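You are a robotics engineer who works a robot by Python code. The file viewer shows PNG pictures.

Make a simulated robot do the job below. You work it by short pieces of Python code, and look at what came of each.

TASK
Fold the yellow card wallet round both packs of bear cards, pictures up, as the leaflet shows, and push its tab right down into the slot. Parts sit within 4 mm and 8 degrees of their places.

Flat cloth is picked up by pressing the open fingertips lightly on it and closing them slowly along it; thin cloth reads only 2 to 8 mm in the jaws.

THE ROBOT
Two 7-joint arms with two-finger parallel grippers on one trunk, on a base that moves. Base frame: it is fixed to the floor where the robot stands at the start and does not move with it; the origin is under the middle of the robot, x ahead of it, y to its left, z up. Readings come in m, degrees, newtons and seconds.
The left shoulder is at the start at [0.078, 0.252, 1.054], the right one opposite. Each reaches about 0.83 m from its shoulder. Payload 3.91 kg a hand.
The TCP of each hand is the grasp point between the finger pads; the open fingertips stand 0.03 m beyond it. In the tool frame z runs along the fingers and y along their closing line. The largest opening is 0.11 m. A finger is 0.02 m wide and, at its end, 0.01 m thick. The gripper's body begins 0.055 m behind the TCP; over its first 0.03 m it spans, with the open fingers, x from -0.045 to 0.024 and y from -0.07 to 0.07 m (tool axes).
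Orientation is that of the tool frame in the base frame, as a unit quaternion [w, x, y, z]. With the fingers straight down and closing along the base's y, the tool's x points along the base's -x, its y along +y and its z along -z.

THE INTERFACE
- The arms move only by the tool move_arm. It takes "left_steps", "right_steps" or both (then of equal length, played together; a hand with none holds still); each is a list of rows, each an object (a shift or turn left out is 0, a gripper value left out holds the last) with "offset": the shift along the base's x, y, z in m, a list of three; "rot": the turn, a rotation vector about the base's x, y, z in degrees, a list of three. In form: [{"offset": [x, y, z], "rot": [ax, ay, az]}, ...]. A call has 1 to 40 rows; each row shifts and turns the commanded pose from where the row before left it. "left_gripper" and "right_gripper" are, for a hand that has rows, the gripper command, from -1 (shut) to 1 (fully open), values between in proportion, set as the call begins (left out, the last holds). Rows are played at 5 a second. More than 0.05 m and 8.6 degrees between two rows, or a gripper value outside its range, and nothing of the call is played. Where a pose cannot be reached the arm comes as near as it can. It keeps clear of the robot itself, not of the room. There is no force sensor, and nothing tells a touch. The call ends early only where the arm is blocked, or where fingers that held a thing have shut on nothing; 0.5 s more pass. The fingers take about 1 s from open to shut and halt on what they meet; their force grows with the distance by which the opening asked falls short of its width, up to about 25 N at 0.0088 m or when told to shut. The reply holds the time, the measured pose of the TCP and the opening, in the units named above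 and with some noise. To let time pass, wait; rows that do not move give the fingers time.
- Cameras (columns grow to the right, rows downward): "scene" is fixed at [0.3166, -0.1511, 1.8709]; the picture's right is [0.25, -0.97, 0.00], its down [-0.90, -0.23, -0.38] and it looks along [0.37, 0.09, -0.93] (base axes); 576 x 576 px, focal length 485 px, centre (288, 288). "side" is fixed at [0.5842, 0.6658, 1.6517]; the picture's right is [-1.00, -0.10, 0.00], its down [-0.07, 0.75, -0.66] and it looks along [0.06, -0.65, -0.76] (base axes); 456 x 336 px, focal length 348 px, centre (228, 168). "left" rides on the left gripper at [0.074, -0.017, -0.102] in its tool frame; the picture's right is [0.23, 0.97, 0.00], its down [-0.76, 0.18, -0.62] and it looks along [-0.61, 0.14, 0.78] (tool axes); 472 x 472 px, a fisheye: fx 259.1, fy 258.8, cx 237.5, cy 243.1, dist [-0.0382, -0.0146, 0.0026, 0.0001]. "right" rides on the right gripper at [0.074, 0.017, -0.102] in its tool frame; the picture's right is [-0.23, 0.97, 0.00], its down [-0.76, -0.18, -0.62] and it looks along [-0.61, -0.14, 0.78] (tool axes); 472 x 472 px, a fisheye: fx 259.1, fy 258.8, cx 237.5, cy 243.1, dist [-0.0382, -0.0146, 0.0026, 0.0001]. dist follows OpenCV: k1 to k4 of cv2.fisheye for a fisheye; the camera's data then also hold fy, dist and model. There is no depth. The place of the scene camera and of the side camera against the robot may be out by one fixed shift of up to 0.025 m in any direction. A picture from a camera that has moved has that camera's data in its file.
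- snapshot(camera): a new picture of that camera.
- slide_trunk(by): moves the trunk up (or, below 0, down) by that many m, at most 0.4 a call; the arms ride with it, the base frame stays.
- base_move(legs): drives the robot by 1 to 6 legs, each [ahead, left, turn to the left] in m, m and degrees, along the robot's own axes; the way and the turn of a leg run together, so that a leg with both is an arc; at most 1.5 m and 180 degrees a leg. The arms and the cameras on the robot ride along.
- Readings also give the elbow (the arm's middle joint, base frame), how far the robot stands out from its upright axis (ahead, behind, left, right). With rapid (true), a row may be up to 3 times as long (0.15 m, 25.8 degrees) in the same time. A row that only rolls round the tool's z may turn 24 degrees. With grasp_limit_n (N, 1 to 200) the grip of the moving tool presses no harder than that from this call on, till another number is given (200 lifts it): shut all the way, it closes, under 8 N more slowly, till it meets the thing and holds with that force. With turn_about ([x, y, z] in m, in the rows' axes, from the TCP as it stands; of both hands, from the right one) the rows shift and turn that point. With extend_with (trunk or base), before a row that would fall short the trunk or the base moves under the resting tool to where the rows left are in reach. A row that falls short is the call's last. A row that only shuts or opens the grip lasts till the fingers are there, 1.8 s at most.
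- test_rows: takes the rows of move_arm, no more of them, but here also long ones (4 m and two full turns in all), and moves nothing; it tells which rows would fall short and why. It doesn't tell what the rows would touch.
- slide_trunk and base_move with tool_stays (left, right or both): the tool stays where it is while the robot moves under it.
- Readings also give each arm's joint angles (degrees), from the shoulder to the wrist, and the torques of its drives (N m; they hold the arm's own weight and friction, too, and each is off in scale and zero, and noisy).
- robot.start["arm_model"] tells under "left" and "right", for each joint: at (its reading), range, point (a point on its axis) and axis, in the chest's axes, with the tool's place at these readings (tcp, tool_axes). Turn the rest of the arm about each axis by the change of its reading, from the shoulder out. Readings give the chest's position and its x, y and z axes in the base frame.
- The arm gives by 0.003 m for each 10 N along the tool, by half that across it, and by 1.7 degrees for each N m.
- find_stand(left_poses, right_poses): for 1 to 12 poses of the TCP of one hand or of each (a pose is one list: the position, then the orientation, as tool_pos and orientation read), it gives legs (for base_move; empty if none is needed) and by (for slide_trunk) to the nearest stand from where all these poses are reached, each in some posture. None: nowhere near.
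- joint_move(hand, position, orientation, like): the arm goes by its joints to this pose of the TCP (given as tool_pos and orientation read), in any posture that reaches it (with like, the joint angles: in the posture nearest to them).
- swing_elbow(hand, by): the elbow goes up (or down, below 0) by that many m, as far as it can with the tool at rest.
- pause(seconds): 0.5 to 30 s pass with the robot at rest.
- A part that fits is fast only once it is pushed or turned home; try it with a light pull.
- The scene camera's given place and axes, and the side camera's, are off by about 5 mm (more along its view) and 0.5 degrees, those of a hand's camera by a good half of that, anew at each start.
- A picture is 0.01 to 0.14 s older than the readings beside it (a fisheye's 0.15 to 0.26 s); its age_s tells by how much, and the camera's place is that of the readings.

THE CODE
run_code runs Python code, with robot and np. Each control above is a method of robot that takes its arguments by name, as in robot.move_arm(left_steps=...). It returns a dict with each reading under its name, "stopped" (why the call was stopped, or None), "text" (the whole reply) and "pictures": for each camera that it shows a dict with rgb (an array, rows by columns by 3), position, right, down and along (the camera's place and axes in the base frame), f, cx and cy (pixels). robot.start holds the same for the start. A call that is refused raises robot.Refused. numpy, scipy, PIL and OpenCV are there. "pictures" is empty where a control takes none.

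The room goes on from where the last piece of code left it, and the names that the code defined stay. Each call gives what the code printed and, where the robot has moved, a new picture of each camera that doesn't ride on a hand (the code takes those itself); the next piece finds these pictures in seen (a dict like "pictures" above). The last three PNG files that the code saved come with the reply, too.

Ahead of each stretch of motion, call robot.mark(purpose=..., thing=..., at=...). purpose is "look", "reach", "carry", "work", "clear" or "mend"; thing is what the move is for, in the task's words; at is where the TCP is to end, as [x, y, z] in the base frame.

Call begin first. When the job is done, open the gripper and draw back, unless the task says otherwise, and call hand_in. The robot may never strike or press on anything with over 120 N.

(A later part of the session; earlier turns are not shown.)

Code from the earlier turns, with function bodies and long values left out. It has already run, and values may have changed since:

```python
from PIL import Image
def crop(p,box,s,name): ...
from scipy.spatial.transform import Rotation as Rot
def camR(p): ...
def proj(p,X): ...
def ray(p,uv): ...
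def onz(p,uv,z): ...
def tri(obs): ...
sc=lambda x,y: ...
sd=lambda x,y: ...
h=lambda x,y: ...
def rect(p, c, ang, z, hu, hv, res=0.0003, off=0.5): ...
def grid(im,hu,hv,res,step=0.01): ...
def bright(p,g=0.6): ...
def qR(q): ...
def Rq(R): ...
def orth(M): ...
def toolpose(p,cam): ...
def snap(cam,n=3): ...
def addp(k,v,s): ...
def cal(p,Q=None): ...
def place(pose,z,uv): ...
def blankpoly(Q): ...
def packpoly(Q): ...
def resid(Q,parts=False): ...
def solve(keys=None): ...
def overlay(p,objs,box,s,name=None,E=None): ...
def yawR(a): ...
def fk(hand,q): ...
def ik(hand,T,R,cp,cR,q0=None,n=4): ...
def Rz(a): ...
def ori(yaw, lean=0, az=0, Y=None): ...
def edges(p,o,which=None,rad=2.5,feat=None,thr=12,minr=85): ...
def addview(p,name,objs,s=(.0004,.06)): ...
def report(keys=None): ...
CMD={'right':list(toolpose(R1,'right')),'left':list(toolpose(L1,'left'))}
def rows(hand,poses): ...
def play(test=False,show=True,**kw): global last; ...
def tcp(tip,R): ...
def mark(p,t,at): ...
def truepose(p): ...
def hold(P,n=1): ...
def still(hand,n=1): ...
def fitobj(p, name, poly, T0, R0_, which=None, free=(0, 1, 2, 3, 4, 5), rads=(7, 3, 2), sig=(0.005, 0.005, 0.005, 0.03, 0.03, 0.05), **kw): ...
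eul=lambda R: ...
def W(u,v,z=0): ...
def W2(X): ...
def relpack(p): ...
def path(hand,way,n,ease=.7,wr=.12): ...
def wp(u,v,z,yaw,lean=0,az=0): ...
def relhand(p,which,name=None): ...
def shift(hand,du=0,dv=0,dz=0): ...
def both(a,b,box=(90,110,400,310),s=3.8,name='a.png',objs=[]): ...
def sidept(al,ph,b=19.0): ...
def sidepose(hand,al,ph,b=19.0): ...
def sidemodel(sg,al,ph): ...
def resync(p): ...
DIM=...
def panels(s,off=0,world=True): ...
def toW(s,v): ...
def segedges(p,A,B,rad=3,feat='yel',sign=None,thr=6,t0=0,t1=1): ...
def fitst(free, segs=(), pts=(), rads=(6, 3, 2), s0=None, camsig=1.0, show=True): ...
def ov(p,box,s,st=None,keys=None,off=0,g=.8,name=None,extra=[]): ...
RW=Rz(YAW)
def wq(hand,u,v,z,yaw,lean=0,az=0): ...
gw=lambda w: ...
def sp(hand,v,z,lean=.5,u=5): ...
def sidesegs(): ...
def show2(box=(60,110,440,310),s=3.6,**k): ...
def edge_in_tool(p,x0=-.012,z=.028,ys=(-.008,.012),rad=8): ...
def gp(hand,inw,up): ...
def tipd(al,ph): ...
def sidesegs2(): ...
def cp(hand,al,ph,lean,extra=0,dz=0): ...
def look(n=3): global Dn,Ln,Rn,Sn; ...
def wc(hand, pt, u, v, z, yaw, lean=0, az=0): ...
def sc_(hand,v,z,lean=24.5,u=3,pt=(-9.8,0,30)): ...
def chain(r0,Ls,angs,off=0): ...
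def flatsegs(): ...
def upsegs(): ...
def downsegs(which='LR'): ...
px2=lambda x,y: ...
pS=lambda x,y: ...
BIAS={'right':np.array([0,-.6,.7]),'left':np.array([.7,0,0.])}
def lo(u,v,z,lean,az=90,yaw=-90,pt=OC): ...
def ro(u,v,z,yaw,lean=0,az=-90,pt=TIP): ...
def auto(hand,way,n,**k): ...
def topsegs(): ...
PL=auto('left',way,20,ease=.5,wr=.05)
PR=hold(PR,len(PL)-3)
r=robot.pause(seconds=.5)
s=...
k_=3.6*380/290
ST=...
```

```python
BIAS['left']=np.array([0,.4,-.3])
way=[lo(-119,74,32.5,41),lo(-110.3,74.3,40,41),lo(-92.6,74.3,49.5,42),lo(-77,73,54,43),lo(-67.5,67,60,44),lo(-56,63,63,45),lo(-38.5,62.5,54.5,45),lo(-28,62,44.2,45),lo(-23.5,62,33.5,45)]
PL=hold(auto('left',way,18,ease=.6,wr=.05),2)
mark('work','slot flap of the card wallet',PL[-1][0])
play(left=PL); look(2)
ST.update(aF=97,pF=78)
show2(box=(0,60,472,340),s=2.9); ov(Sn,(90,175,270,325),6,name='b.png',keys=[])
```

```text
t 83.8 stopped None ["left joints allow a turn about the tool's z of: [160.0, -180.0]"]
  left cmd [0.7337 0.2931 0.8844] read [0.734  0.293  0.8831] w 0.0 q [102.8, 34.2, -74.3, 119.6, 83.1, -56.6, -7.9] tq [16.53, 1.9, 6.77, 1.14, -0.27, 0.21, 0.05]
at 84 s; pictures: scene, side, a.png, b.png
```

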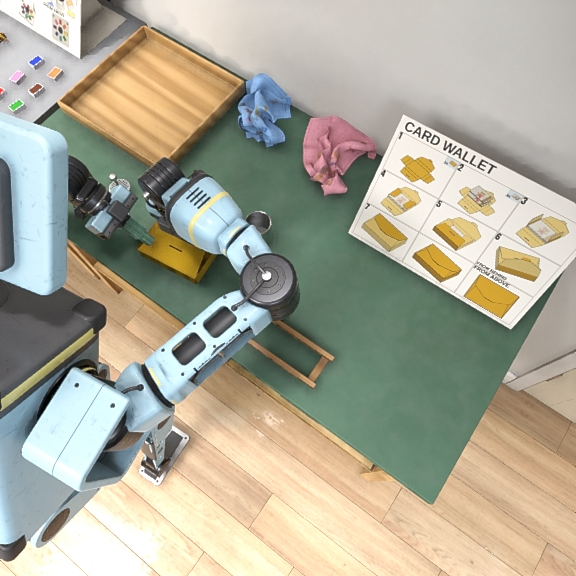

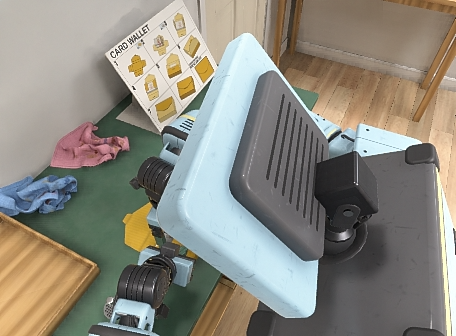

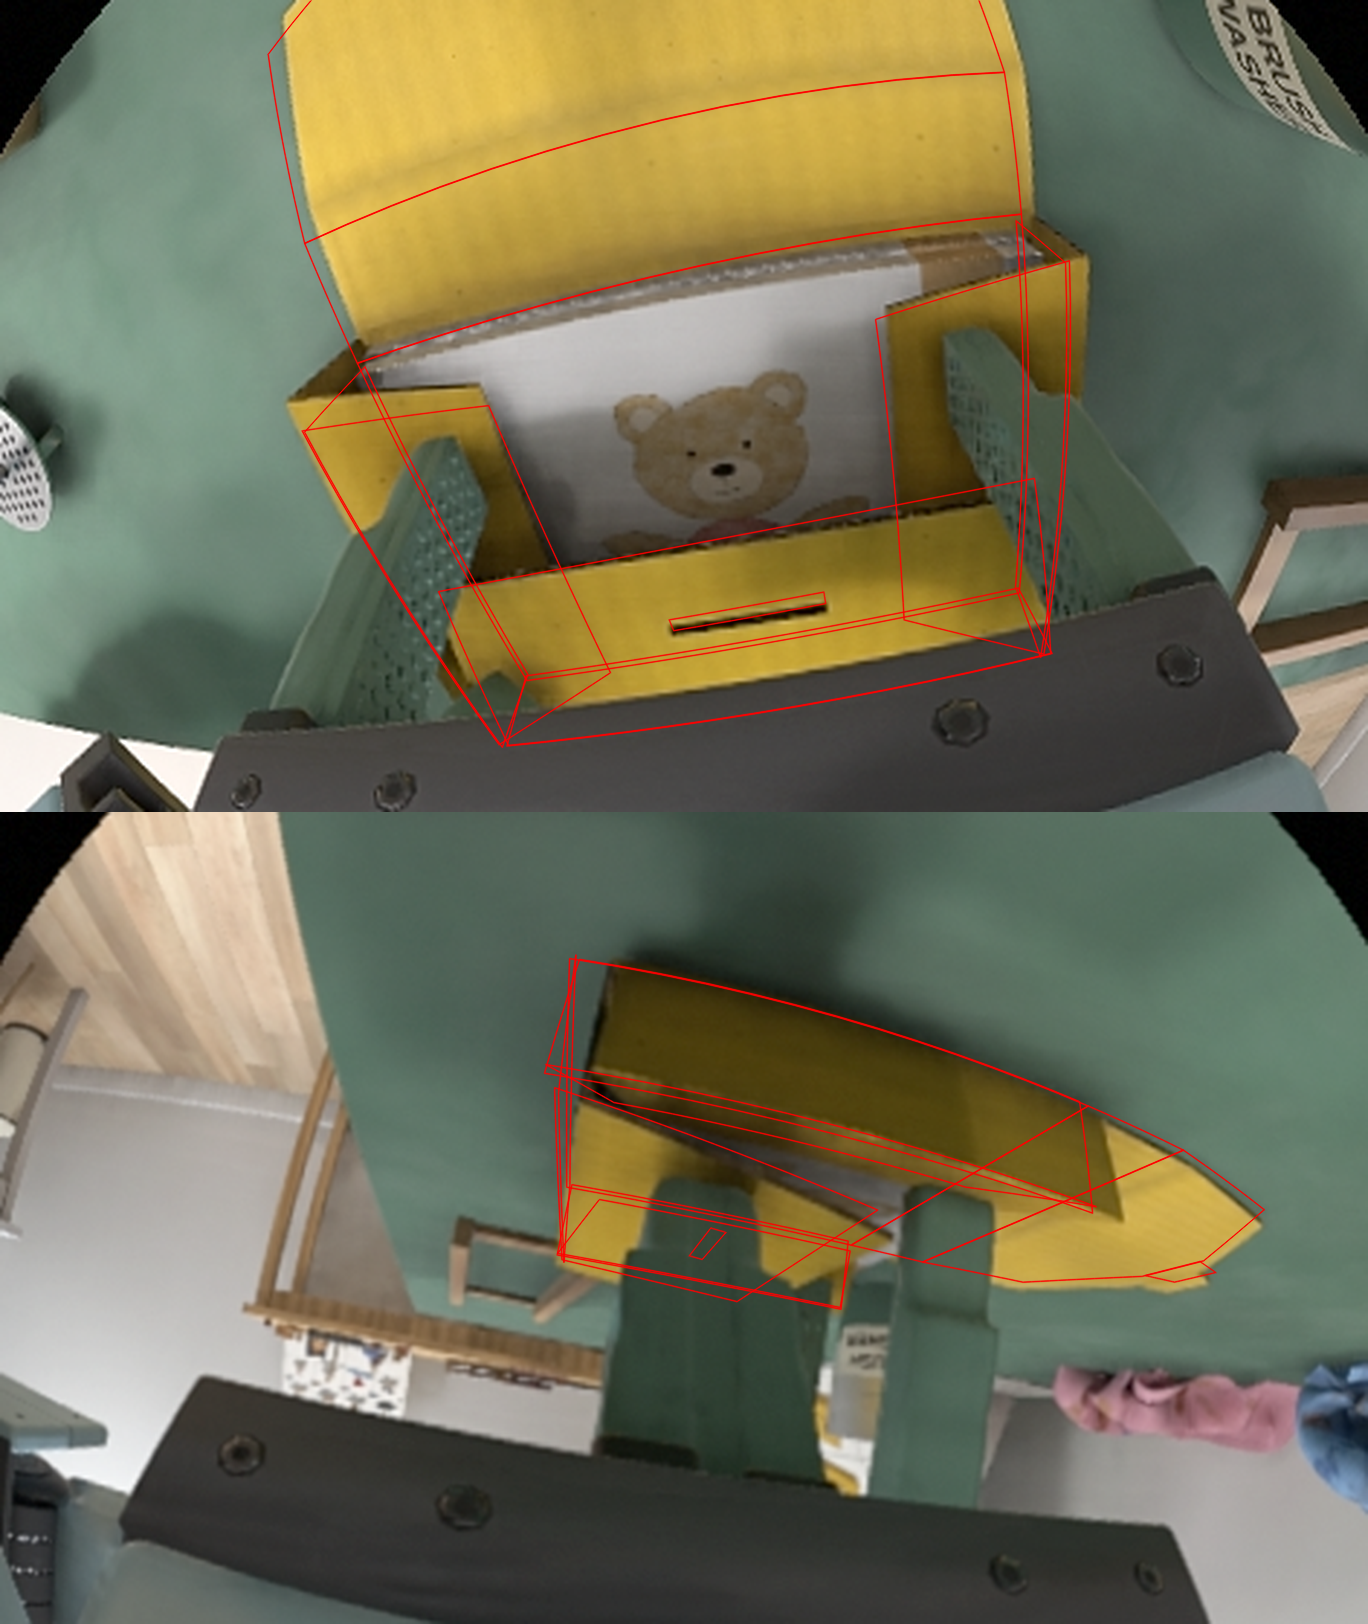

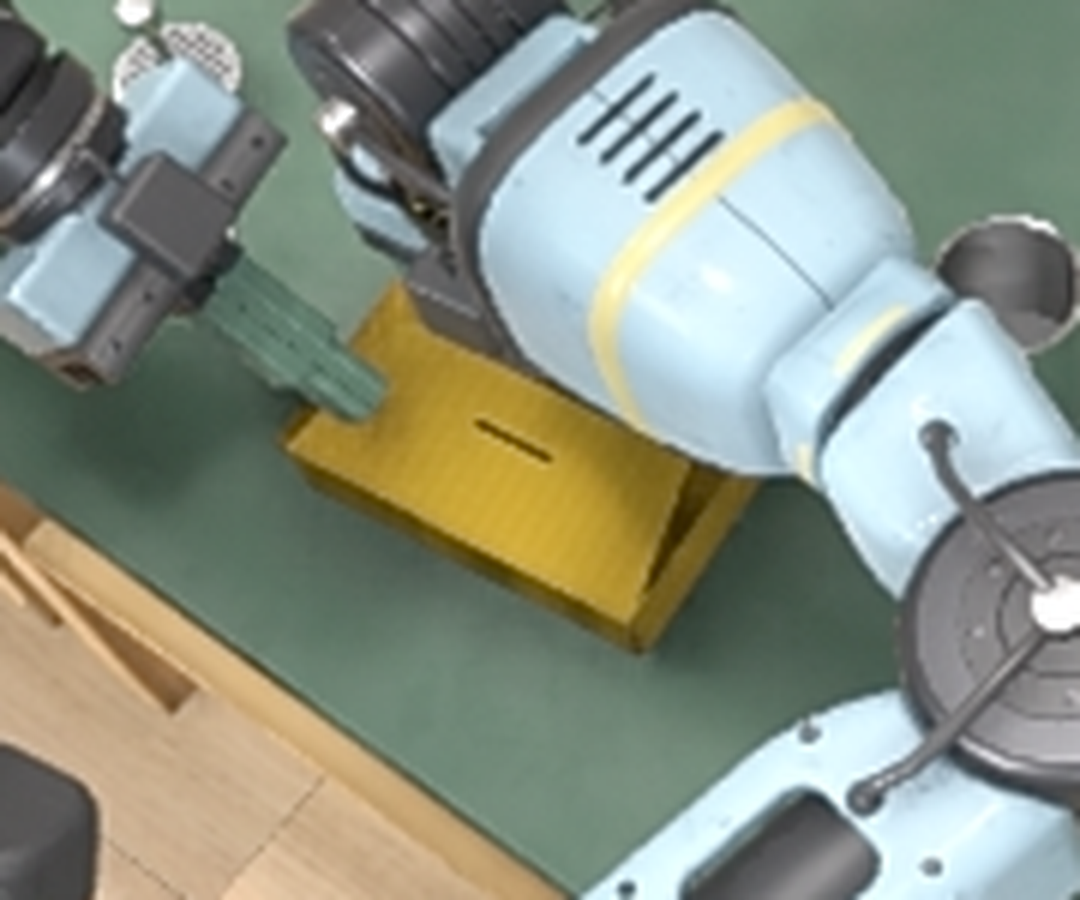

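```python
pr=lambda x,y:(x/2.9,60+(y%812)/2.9)
P0=[(Rn,'lid',1,0,pr(284,16)),(Rn,'fL',3,2,pr(287,402)),(Rn,'fL',2,2,pr(481,387)),(Rn,'fR',1,2,pr(888,310)),(Rn,'fR',0,2,pr(1088,260)),(Rn,'wB',3,0,pr(1034,216)),(Rn,'wB',0,0,pr(361,341)),
(Ln,'wL',0,2,pr(611,964)),(Ln,'wL',2,2,pr(1123,1220)),(Ln,'wL',3,2,pr(1103,1114)),(Ln,'fF',2,1,pr(893,1238)),(Ln,'fF',3,2,pr(581,1102)),(Ln,'fF',0,2,pr(556,1264)),(Ln,'lid',1,0,pr(1263,1224)),(Ln,'fF',1,2,pr(793,1287)),
(Sn,'fF',3,2,pS(288,449)),(Sn,'fF',0,2,pS(627,624))]
FREE=['du','dv','yaw','aL','pL','aR','pR','aF','pF']
ST=fitst(FREE,pts=P0)
s=topsegs()+[(Rn,'fF',1,2,dict(t0=.12,t1=.9)),(Ln,'wL',2,2),(Ln,'wL',3,2),(Ln,'lid',0,0),(Ln,'lid',1,0),(Ln,'lid',3,0),(Ln,'fF',2,2),(Ln,'fF',3,2),(Sn,'fF',3,2)]
ST=fitst(FREE,s,P0,rads=(2,1.5))
show2(box=(0,60,472,340),s=2.9,off=2)
```

```text
du=3.3(0.8) dv=-5.7(0.8) yaw=-1.6(0.2) aL=75.9(1.0) pL=120.3(2.1) aR=92.3(1.0) pR=107.3(1.8) aF=94.3(1.4) pF=78.7(1.3) | n 0 rms 5.49
   right shift [ 0.1 -0.3  0.1] tip in wallet [28.8  2.3 22.1] bias [ 0.1 -1.3  0.8]
   left shift [-0.   0.5  1. ] tip in wallet [-27.5  53.1  41.2] bias [ 1.8 -1.1  0.5]
   scene shift [-0.1 -0.2 -0.1]
du=4.0(0.6) dv=-5.8(0.7) yaw=-1.6(0.1) aL=76.3(0.5) pL=119.7(1.3) aR=93.4(0.4) pR=106.1(1.1) aF=92.3(0.6) pF=81.2(0.7) | n 18 rms 4.34
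   right shift [-0.  -0.3  0.4] tip in wallet [28.4  2.3 21.8] bias [ 0.3 -1.3  0.5]
   left shift [0.2 0.5 1.3] tip in wallet [-28.3  53.1  40.9] bias [ 1.6 -1.1  0.1]
   scene shift [-0.1 -0.2 -0.2]
at 84 s; pictures: a.png
```

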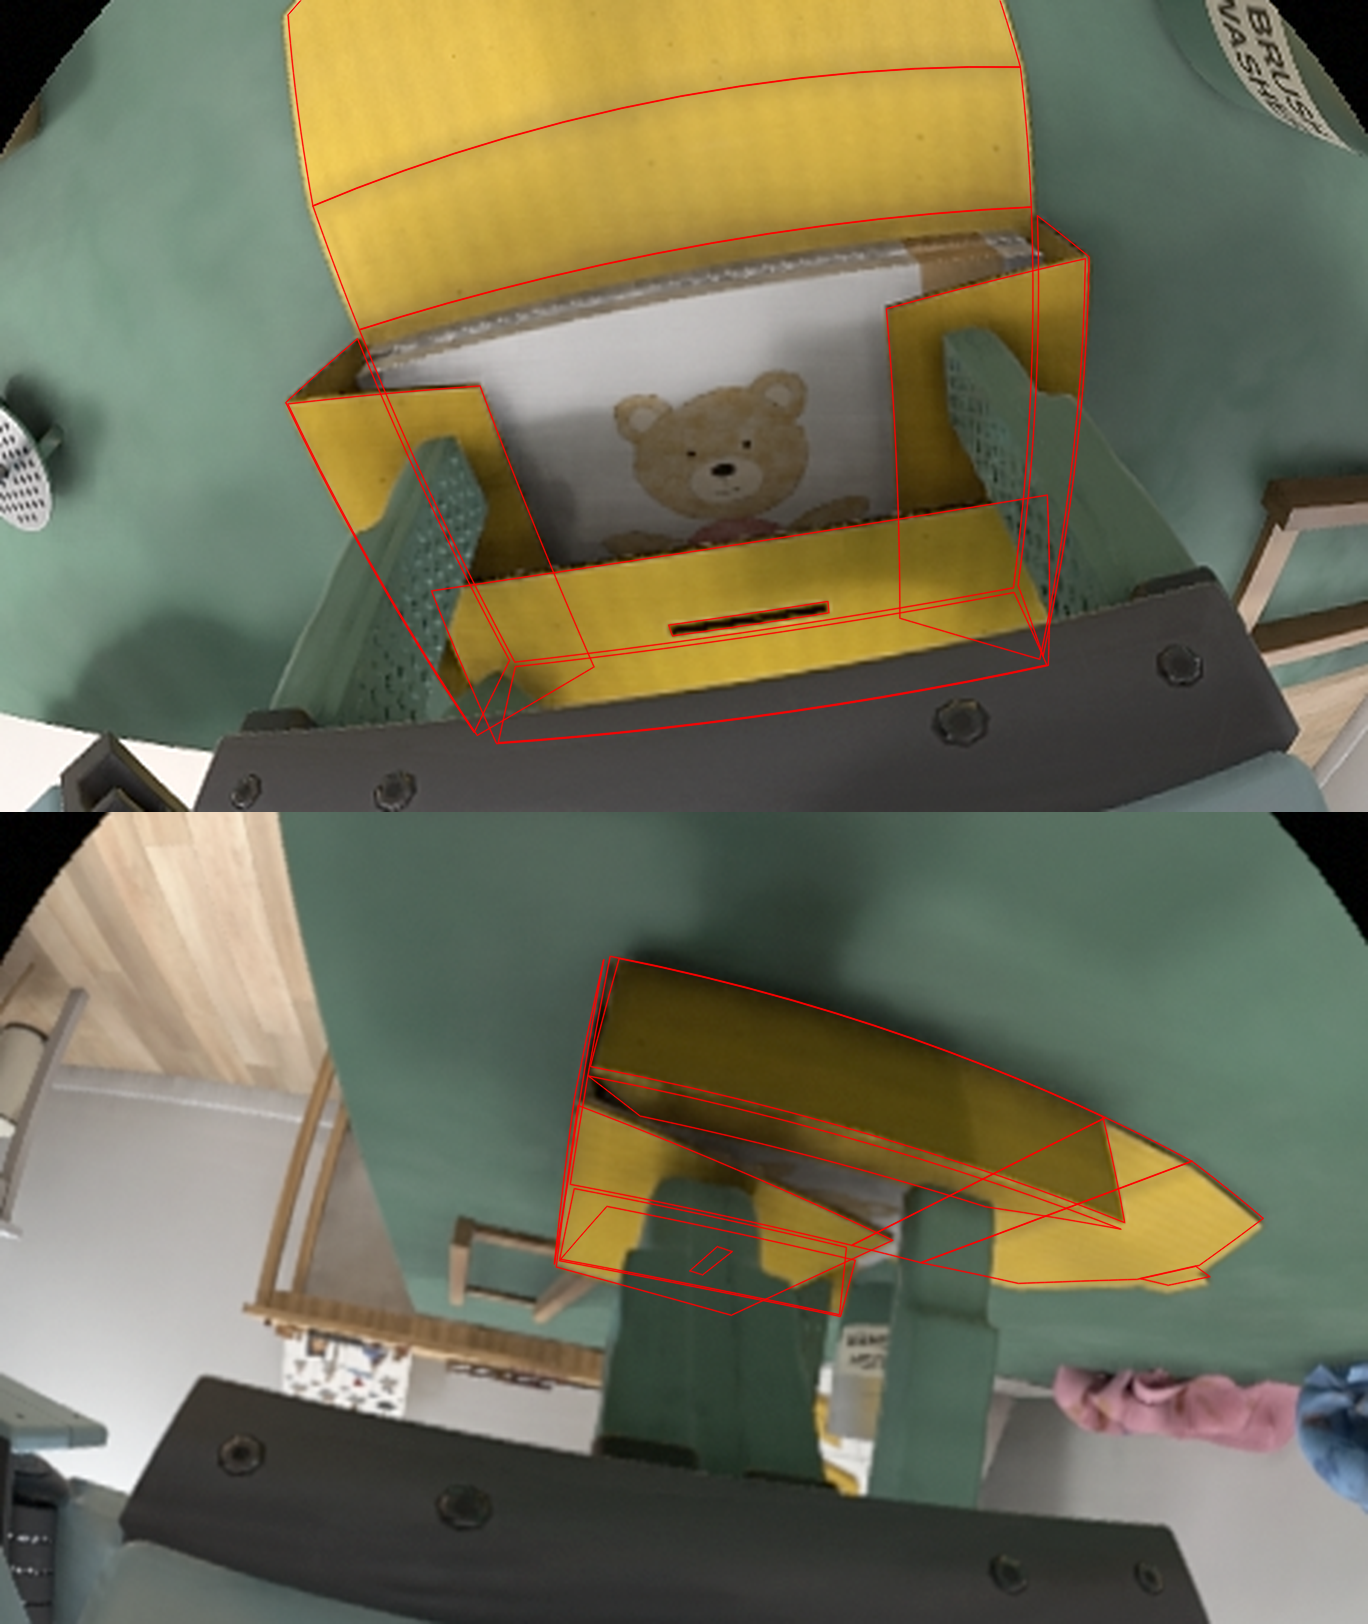

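```python
def shift(hand,du=0,dv=0,dz=0): c=CMD[hand]; return (c[0]+RW@Rz(ST['yaw'])@np.array([du,dv,dz])/1000,c[1])
PR=hold(path('right',[shift('right',0,-1.5,2.5),shift('right',0,-4.2,4.5)],5),2); PL=hold(path('left',[shift('left',-1.2,0,-3.6)],4),3)
mark('work','side walls of the card wallet',PR[-1][0])
play(right=PR,left=PL,right_gripper=gw(91)); look(2)
def segs5(): return topsegs()+[(Rn,'fF',1,2,dict(t0=.15,t1=.85)),(Rn,'fL',3,2,dict(t1=.25)),(Rn,'fR',3,2,dict(t0=.8)),(Ln,'wL',2,2),(Ln,'wL',3,2),(Ln,'lid',0,0),(Ln,'lid',1,0),(Ln,'lid',3,0),(Ln,'fF',2,2),(Ln,'fF',3,2),(Sn,'fF',3,2)]
ST=fitst(FREE,segs5(),rads=(6,3,1.5),s0={**ST,'aL':88,'pL':98,'aR':90,'pR':96,'aF':90,'pF':90})
show2(box=(0,60,472,340),s=2.9,off=2)
```

```text
t 85.6 stopped None ["left joints allow a turn about the tool's z of: [160.0, -180.0]", "right joints allow a turn about the tool's z of: [100.0, -240.0]"]
  left cmd [0.7325 0.2934 0.8808] read [0.7342 0.2937 0.8808] w 0.0 q [102.5, 34.2, -74.5, 119.6, 82.5, -56.4, -7.8] tq [16.36, 0.22, 6.5, 1.76, 0.14, 0.26, 0.02]
  right cmd [0.7723 0.2051 0.8782] read [0.7723 0.2041 0.8789] w 0.0912 q [128.2, 28.5, -94.0, 104.8, -85.7, 87.2, 74.6] tq [17.26, -0.62, 6.75, 0.18, 0.12, 0.14, 0.09]
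du=3.8(0.7) dv=-5.5(0.8) yaw=-1.7(0.1) aL=86.7(0.5) pL=96.1(1.0) aR=85.6(0.5) pR=99.7(1.8) aF=89.6(0.6) pF=93.0(0.7) | n 20 rms 0.84
   right shift [ 0.5 -0.1  0.4] tip in wallet [28.  -2.2 27.3] bias [-0.3 -1.4  1.5]
   left shift [-0.7  0.1  1. ] tip in wallet [-29.2  53.5  37.1] bias [ 1.9 -0.4 -0.1]
   scene shift [ 0.2 -0.   0. ]
at 86 s; pictures: scene, side, a.png
```

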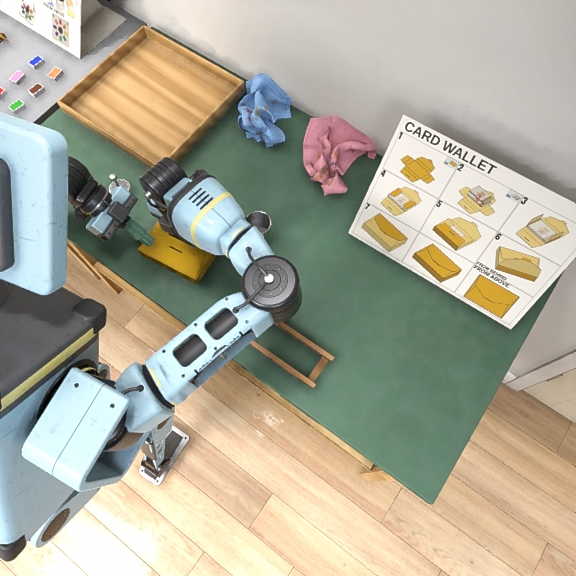

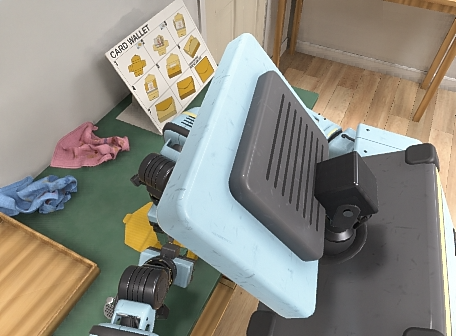

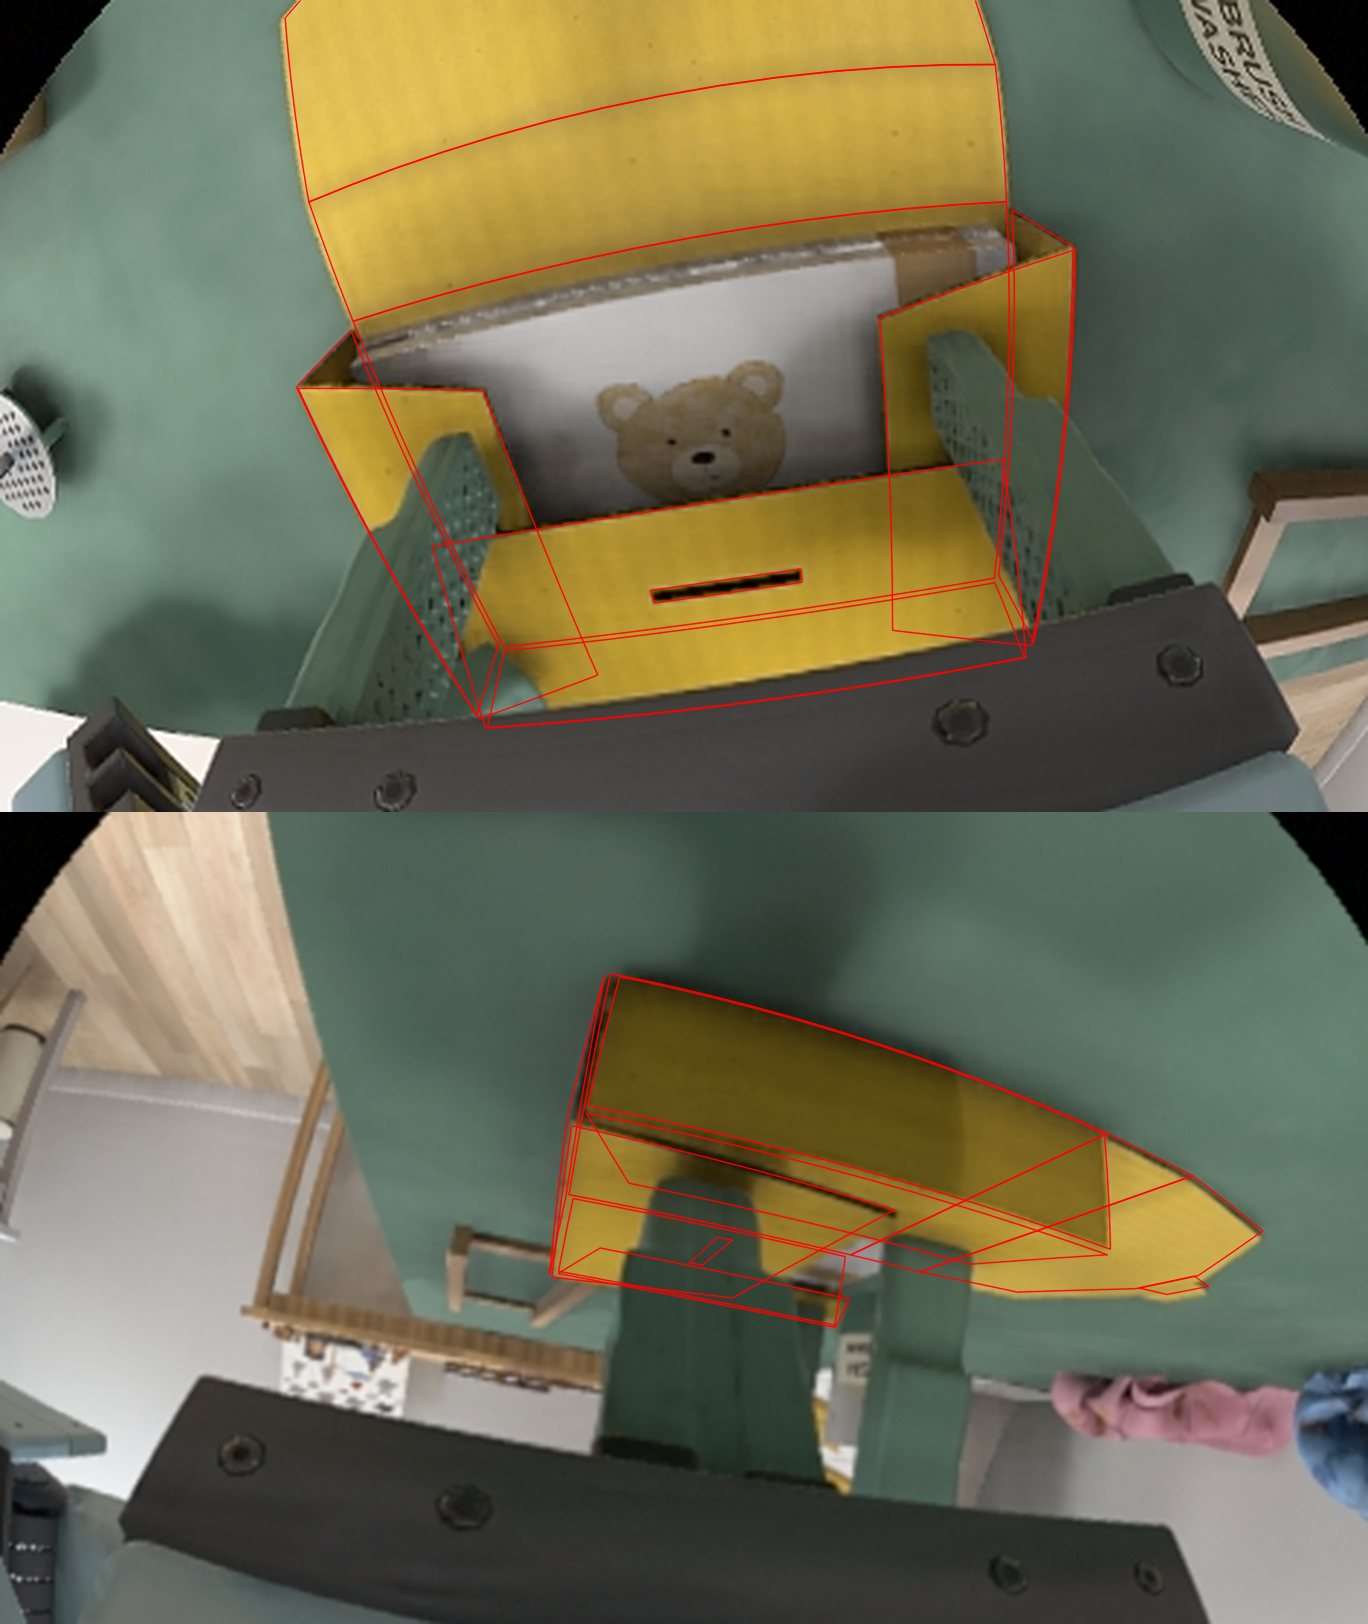

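```python
mark('work','side walls of the card wallet',CMD['right'][0])
play(right=hold([shift('right',0,.3,0)],1),right_gripper=gw(86))
BIAS['right']=np.array([0,-1,.5])
way=[shift('right',1,0,14),ro(70,0,48,-180),ro(160,0,28,-180),ro(189,0,9,-180,.5,180),ro(191,0,-1.6,-180,.5,180)]
mark('reach','tab of the card wallet',way[-1][0])
play(right=path('right',way[:1],2,ease=.3))
Rm=snap('right',1)
play(right=hold(auto('right',way[1:],11),2),right_gripper=gw(13)); look(2)
show2(box=(0,60,472,340),s=2.9); ov(Sn,(90,175,270,325),6,name='b.png',off=2)
```

```text
t 86.4 stopped None ["right joints allow a turn about the tool's z of: [100.0, -240.0]"]
  right cmd [0.7724 0.2054 0.8782] read [0.7727 0.2047 0.879 ] w 0.0861 q [128.2, 28.4, -94.1, 104.8, -85.9, 87.2, 74.8] tq [17.25, -1.04, 6.9, 0.39, 0.19, -0.07, 0.06]
t 87.2 stopped None ["right joints allow a turn about the tool's z of: [100.0, -240.0]"]
  right cmd [0.7734 0.2051 0.8922] read [0.7734 0.2039 0.891 ] w 0.086 q [129.2, 28.2, -93.1, 104.4, -84.5, 88.3, 74.5] tq [18.3, -0.72, 7.61, -0.53, -0.07, 0.07, 0.03]
t 89.9 stopped None ["right joints allow a turn about the tool's z of: [120.0, -210.0]"]
  right cmd [0.9303 0.1669 0.8503] read [0.9279 0.1658 0.8504] w 0.0128 q [123.2, 11.8, -93.9, 57.1, -87.7, 86.9, 46.1] tq [22.59, 0.09, 5.48, 0.41, -0.16, 0.04, 0.09]
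at 90 s; pictures: scene, side, a.png, b.png
```

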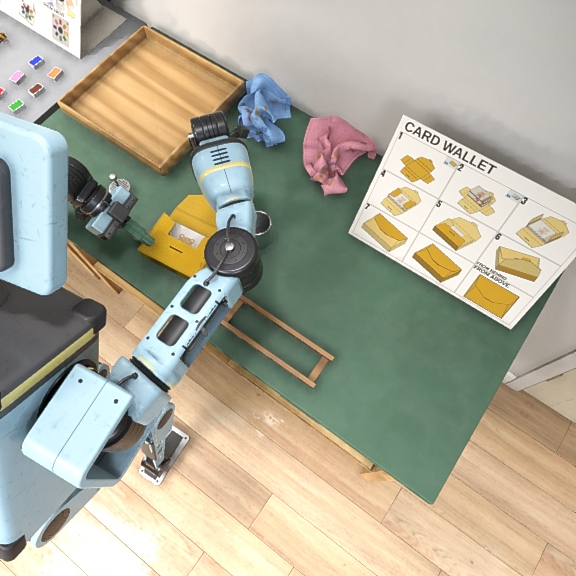

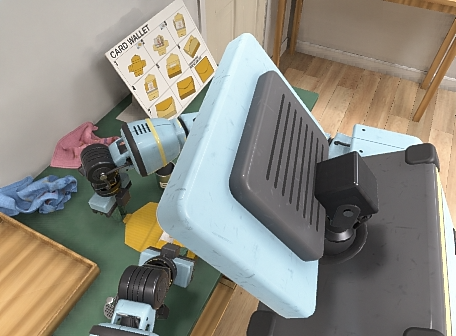

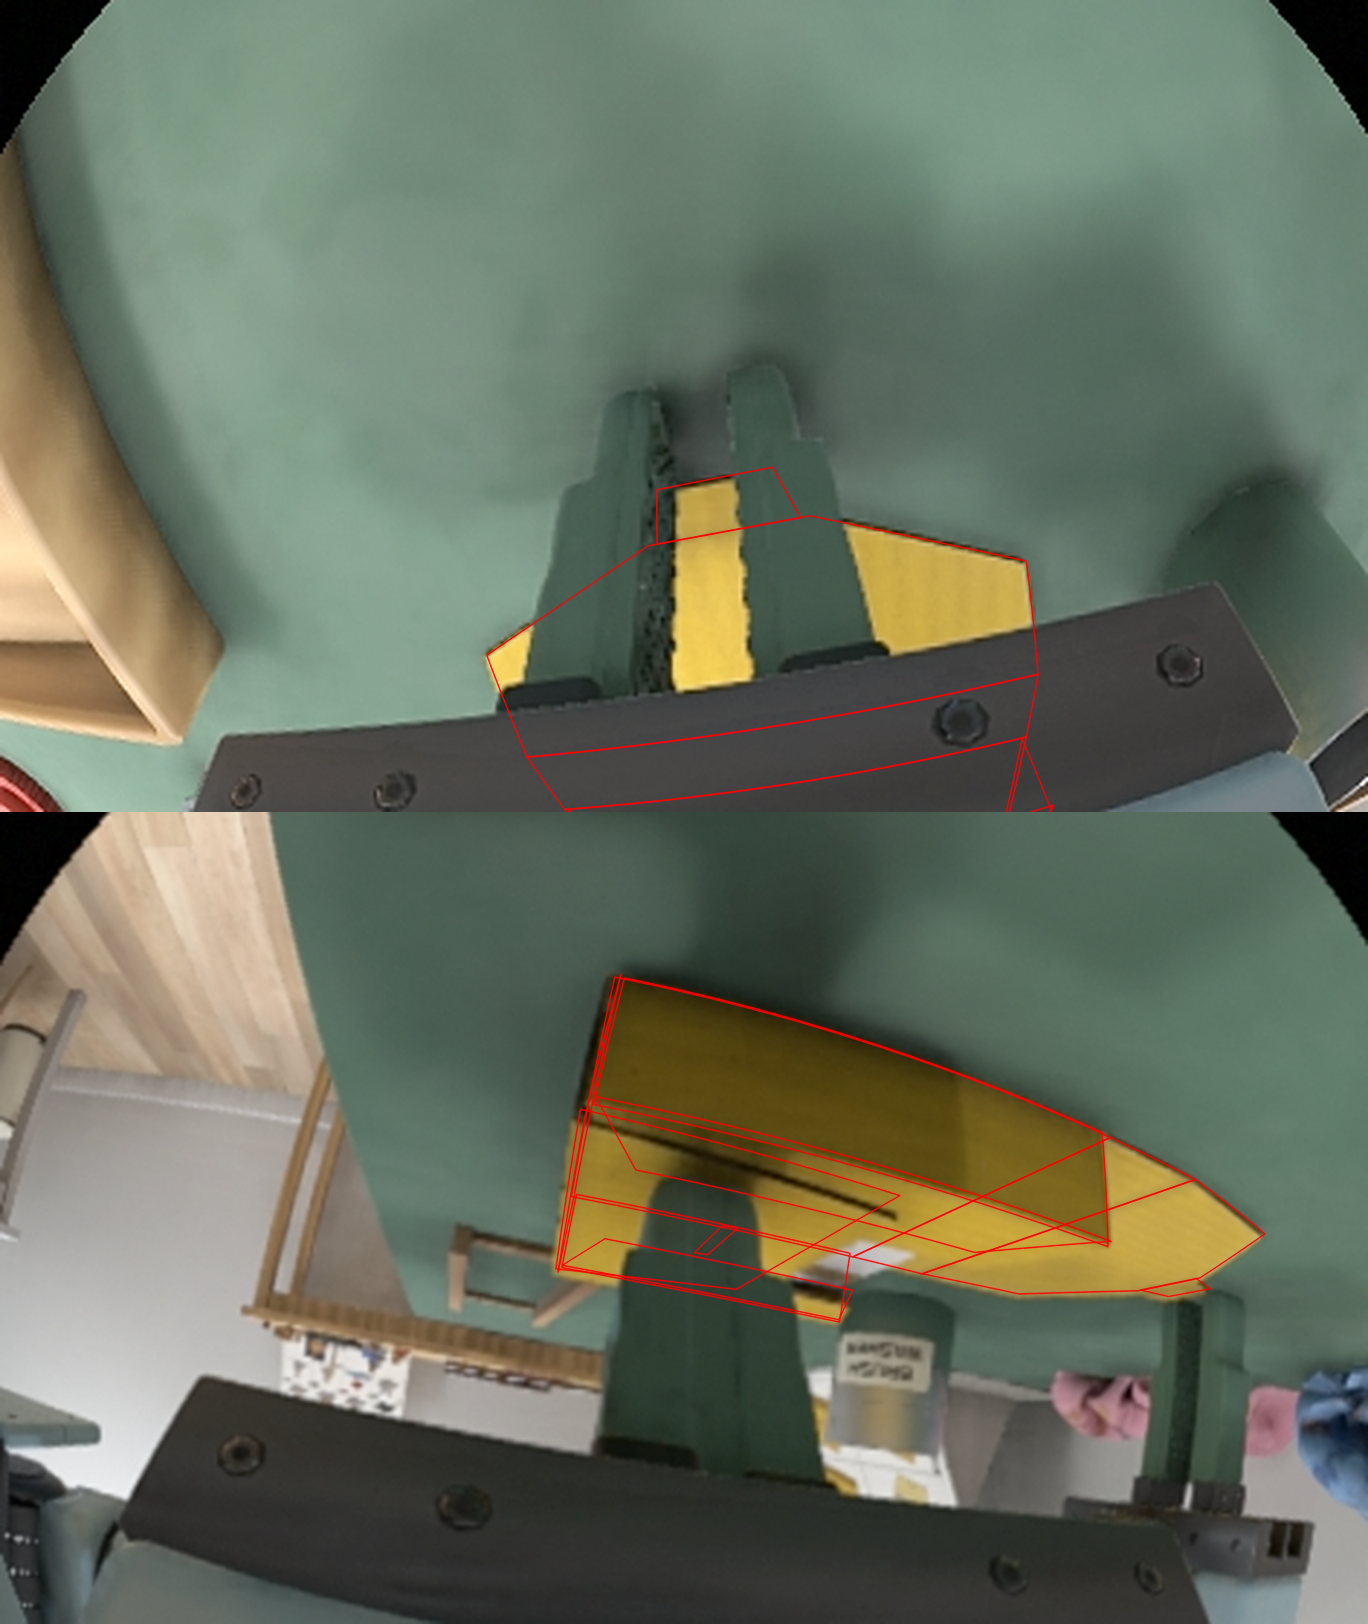

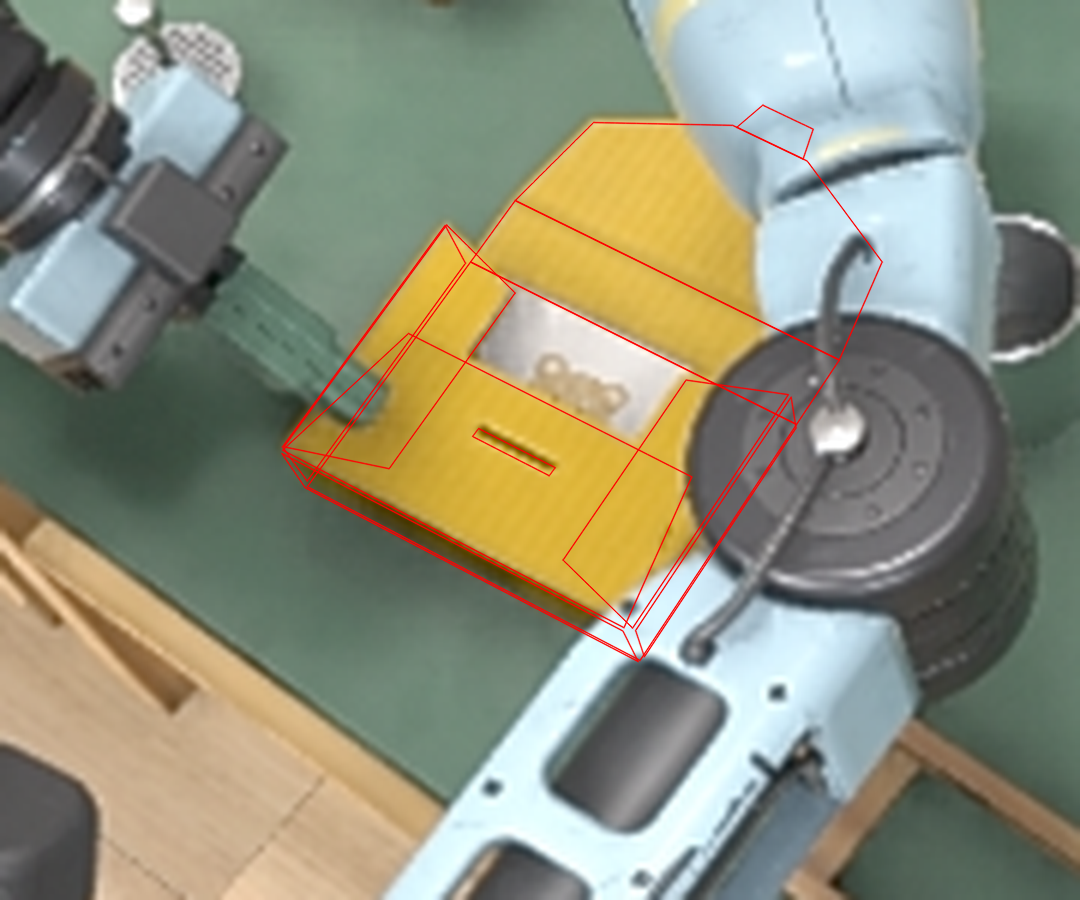

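```python
Rk=Rn; Rn=Rm
_=fitst(['aL','pL','aR','pR','aF','pF'],[e for e in segs5() if e[0] is Rm],rads=(8,4,1.5),camsig=4,s0={**ST,'aL':91,'pL':88,'aR':90,'pR':89})
Rn=Rk
ST.update({k:_[k] for k in('aL','pL','aR','pR')})
def segs6(): return [(Rn,'lid',3,0,dict(t0=.35)),(Rn,'lid',4,0,dict(t1=.45)),(Rn,'lid',1,0,dict(t1=.2)),(Rn,'lid',0,0,dict(t0=.75)),(Ln,'wL',2,2),(Ln,'wL',3,2),(Ln,'lid',0,0),(Ln,'lid',1,0),(Ln,'fF',2,2),(Ln,'fF',3,2),(Sn,'fF',3,2),(Sn,'lid',0,0),(Sn,'lid',1,0,dict(t1=.6)),(Sn,'fL',3,2),(Sn,'fF',1,2,dict(t0=.25,t1=.75)),(Sn,'fL',1,2,dict(t0=.65)),(Sn,'fR',1,2,dict(t1=.35)),(Dn,'lid',0,0),(Dn,'lid',1,0)]
ST=fitst(['du','dv','yaw','aF','pF'],segs6(),rads=(3,1.5))
print(edge_in_tool(Rn,x0=-.014,ys=(-.004,.006)),eul(RW.T@toolpose(Rn,'right')[1]))
```

```text
aL=84.3(0.4) pL=96.8(1.0) aR=89.0(0.4) pR=93.6(1.4) aF=89.3(15.2) pF=92.8(25.9) | n 12 rms 0.39
   right shift [-0.6 -0.1  2. ] tip in wallet [28.  -0.7 38.6] bias [-163.     3.1   40.7]
du=3.9(0.7) dv=-5.7(0.6) yaw=-1.6(0.1) aF=90.2(1.2) pF=91.7(1.1) | n 19 rms 0.82
   right shift [0.1 0.4 0.5] tip in wallet [189.6  -0.8  -1.5] bias [-1.3 -1.6  0.6]
   left shift [-1.4  0.   1. ] tip in wallet [-28.8  53.6  37.4] bias [ 2.3 -0.5  0.3]
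   scene shift [ 0.5 -0.2  0.1]
   side shift [ 0.3 -0.2  0.2]
[-13.58 -13.57] [-179.99   -0.31   -1.79]
at 90 s; pictures: none, as the robot has not moved
```

```python
mark('work','tab of the card wallet',ro(162,0,8,-180)[0])
play(right=hold(path('right',[shift('right',-1,.7,-.7),shift('right',-4.8,.7,-.8)],3),2)); look(2)
ST=fitst(['du','dv','yaw','aF','pF'],segs6(),rads=(3,1.5))
print(edge_in_tool(Rn,x0=-.011,ys=(-.004,.006)))
def show3(): Image.fromarray(np.hstack([ov(Rn,(170,170,370,310),4.2,keys=[]),ov(Ln,(350,190,450,260),8.4,keys=[])])).save('a.png')
show3()
```

```text
t 91.2 stopped None ["right joints allow a turn about the tool's z of: [120.0, -210.0]"]
  right cmd [0.9258 0.1688 0.8495] read [0.9259 0.1669 0.8492] w 0.0127 q [123.3, 12.3, -93.9, 58.3, -87.8, 86.8, 47.0] tq [20.87, -1.42, 5.38, 0.69, 0.25, 0.22, 0.01]
du=4.3(0.7) dv=-5.9(0.6) yaw=-1.6(0.1) aF=90.0(1.2) pF=91.9(1.1) | n 19 rms 0.83
   right shift [0.6 0.1 0.7] tip in wallet [186.9  -0.3  -2.1] bias [ 1.1 -2.   0.8]
   left shift [-1.6  0.   0.8] tip in wallet [-28.9  53.8  37.5] bias [ 2.5 -0.5  0.4]
   scene shift [0.1 0.  0.1]
   side shift [ 0.2 -0.1  0.1]
[-11.15 -10.97]
at 91 s; pictures: scene, side, a.png
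```

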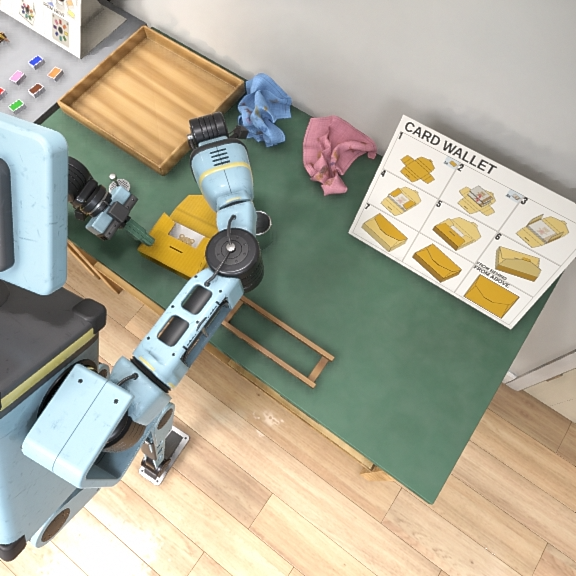

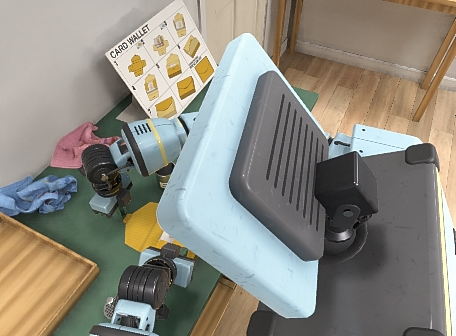

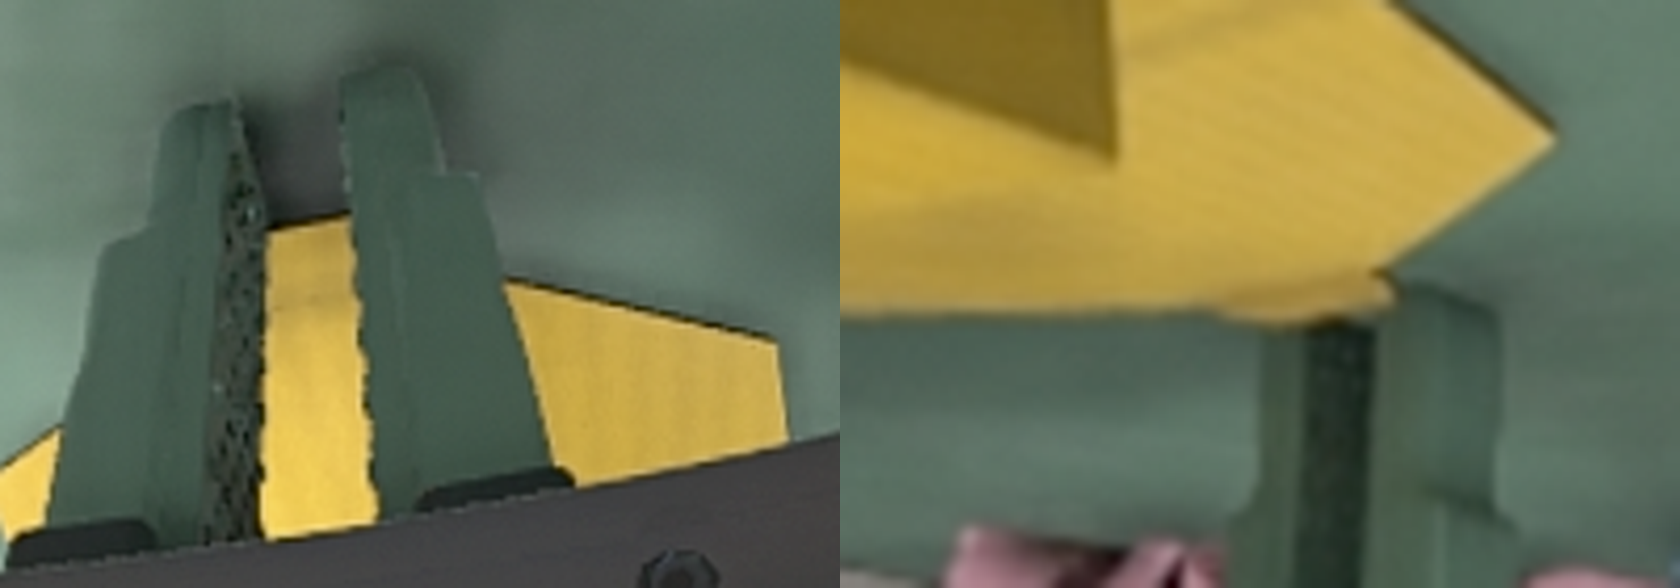

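```python
play(right=hold([shift('right',-1.6,0,.1)],3)); look(2)
ST=fitst(['du','dv','yaw','aF','pF'],segs6(),rads=(3,1.5))
print(edge_in_tool(Rn,x0=-.011,ys=(-.004,.006)))
show3()
```

```text
t 92.0 stopped None ["right joints allow a turn about the tool's z of: [120.0, -220.0]"]
  right cmd [0.9243 0.1692 0.8496] read [0.9247 0.167  0.8494] w 0.0128 q [123.4, 12.6, -94.0, 59.3, -88.1, 86.5, 47.6] tq [20.04, -0.9, 5.46, 1.53, 0.6, 0.43, 0.08]
du=3.8(0.7) dv=-5.9(0.6) yaw=-1.6(0.1) aF=90.2(1.2) pF=91.8(1.1) | n 19 rms 0.82
   right shift [ 0.  -0.1  1.1] tip in wallet [185.8   0.1  -2. ] bias [ 1.2 -1.6  0.8]
   left shift [-1.4  0.1  0.9] tip in wallet [-28.9  53.8  37.5] bias [ 2.1 -0.6  0.3]
   scene shift [ 0.5 -0.   0.2]
   side shift [ 0.4 -0.   0.2]
[-10.    -9.92]
at 92 s; pictures: scene, side, a.png
```

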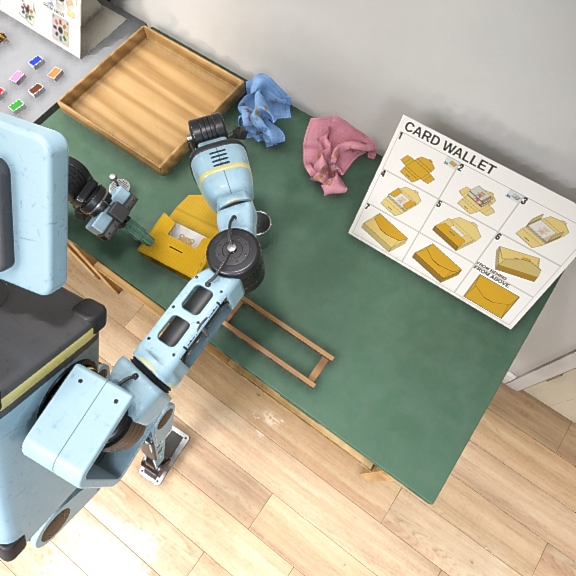

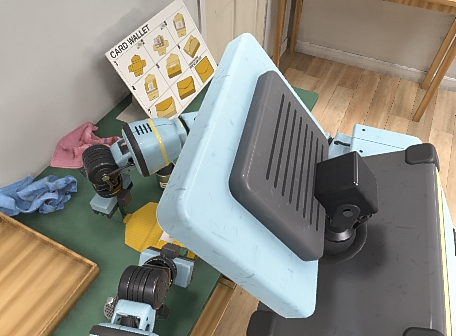

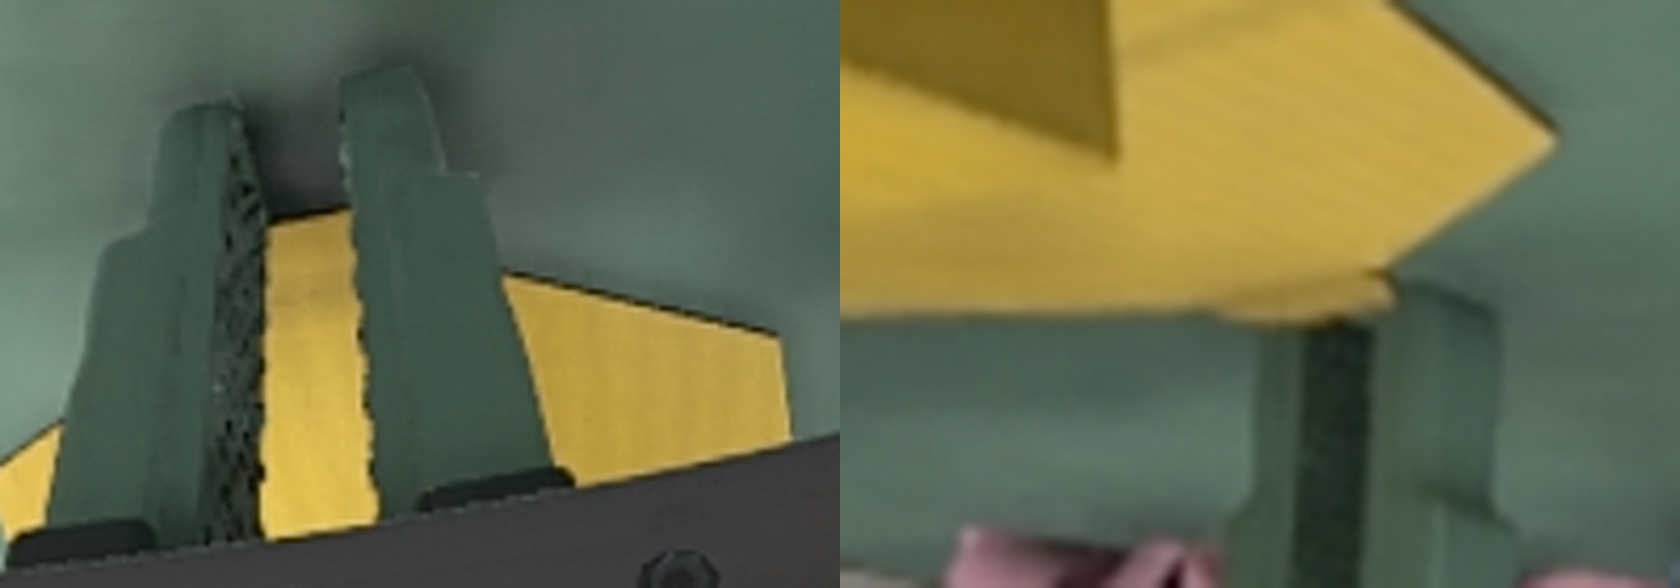

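```python
CP=np.array([-.0098,0,.029]); RWn=RW@Rz(ST['yaw']); X0=CMD['right'][0]+CMD['right'][1]@CP; Rr0=CMD['right'][1].copy()
def tp(inw,up,lean):
    R=Rot.from_rotvec(RWn[:,1]*np.radians(lean)).as_matrix()@Rr0
    return (X0+RWn@np.array([-inw,0,up])/1000-R@CP,R)
seq=[(.3,.8,0),(.5,2,.7),(.8,3.5,1.7),(1.3,5.7,3),(2.2,8,4),(3.4,10,4.7),(4.2,11,5),(4.2,11,5),(4.2,11,5)]
print(RWn.T@tp(*seq[-1])[1][:,2])
play(right=[tp(*s) for s in seq]); look(2)
print(edge_in_tool(Rn,x0=-.011,ys=(-.004,.006),rad=16))
ST=fitst(['du','dv','yaw','aF','pF','aB','pB'],segs6(),rads=(6,3,1.5))
show3(); ov(Dn,(105,190,185,260),12,keys=[],name='b.png')
```

```text
[-0.0785 -0.     -0.9969]
t 93.9 stopped None ["right joints allow a turn about the tool's z of: [130.0, -210.0]"]
  right cmd [0.9226 0.1696 0.8597] read [0.923  0.1685 0.8588] w 0.0129 q [123.5, 10.1, -93.0, 53.0, -84.7, 91.2, 43.8] tq [21.63, -1.88, 5.52, 1.09, 0.71, 0.59, 0.0]
[-10.08 -10.07]
du=0.2(0.7) dv=-5.8(0.6) yaw=-2.1(0.1) aF=90.8(1.1) pF=91.1(1.0) aB=2.1(0.8) pB=4.1(1.4) | n 19 rms 0.55
   right shift [ 0.6 -0.2  0. ] tip in wallet [184.8   1.2   6.6] bias [ 0.9 -2.1 -0.7]
   left shift [-1.  -0.2  0.6] tip in wallet [-26.6  53.1  37.5] bias [ 1.2 -1.   0.4]
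   scene shift [0.1 0.5 0.1]
   side shift [0.1 0.  0. ]
at 94 s; pictures: scene, side, a.png, b.png
```

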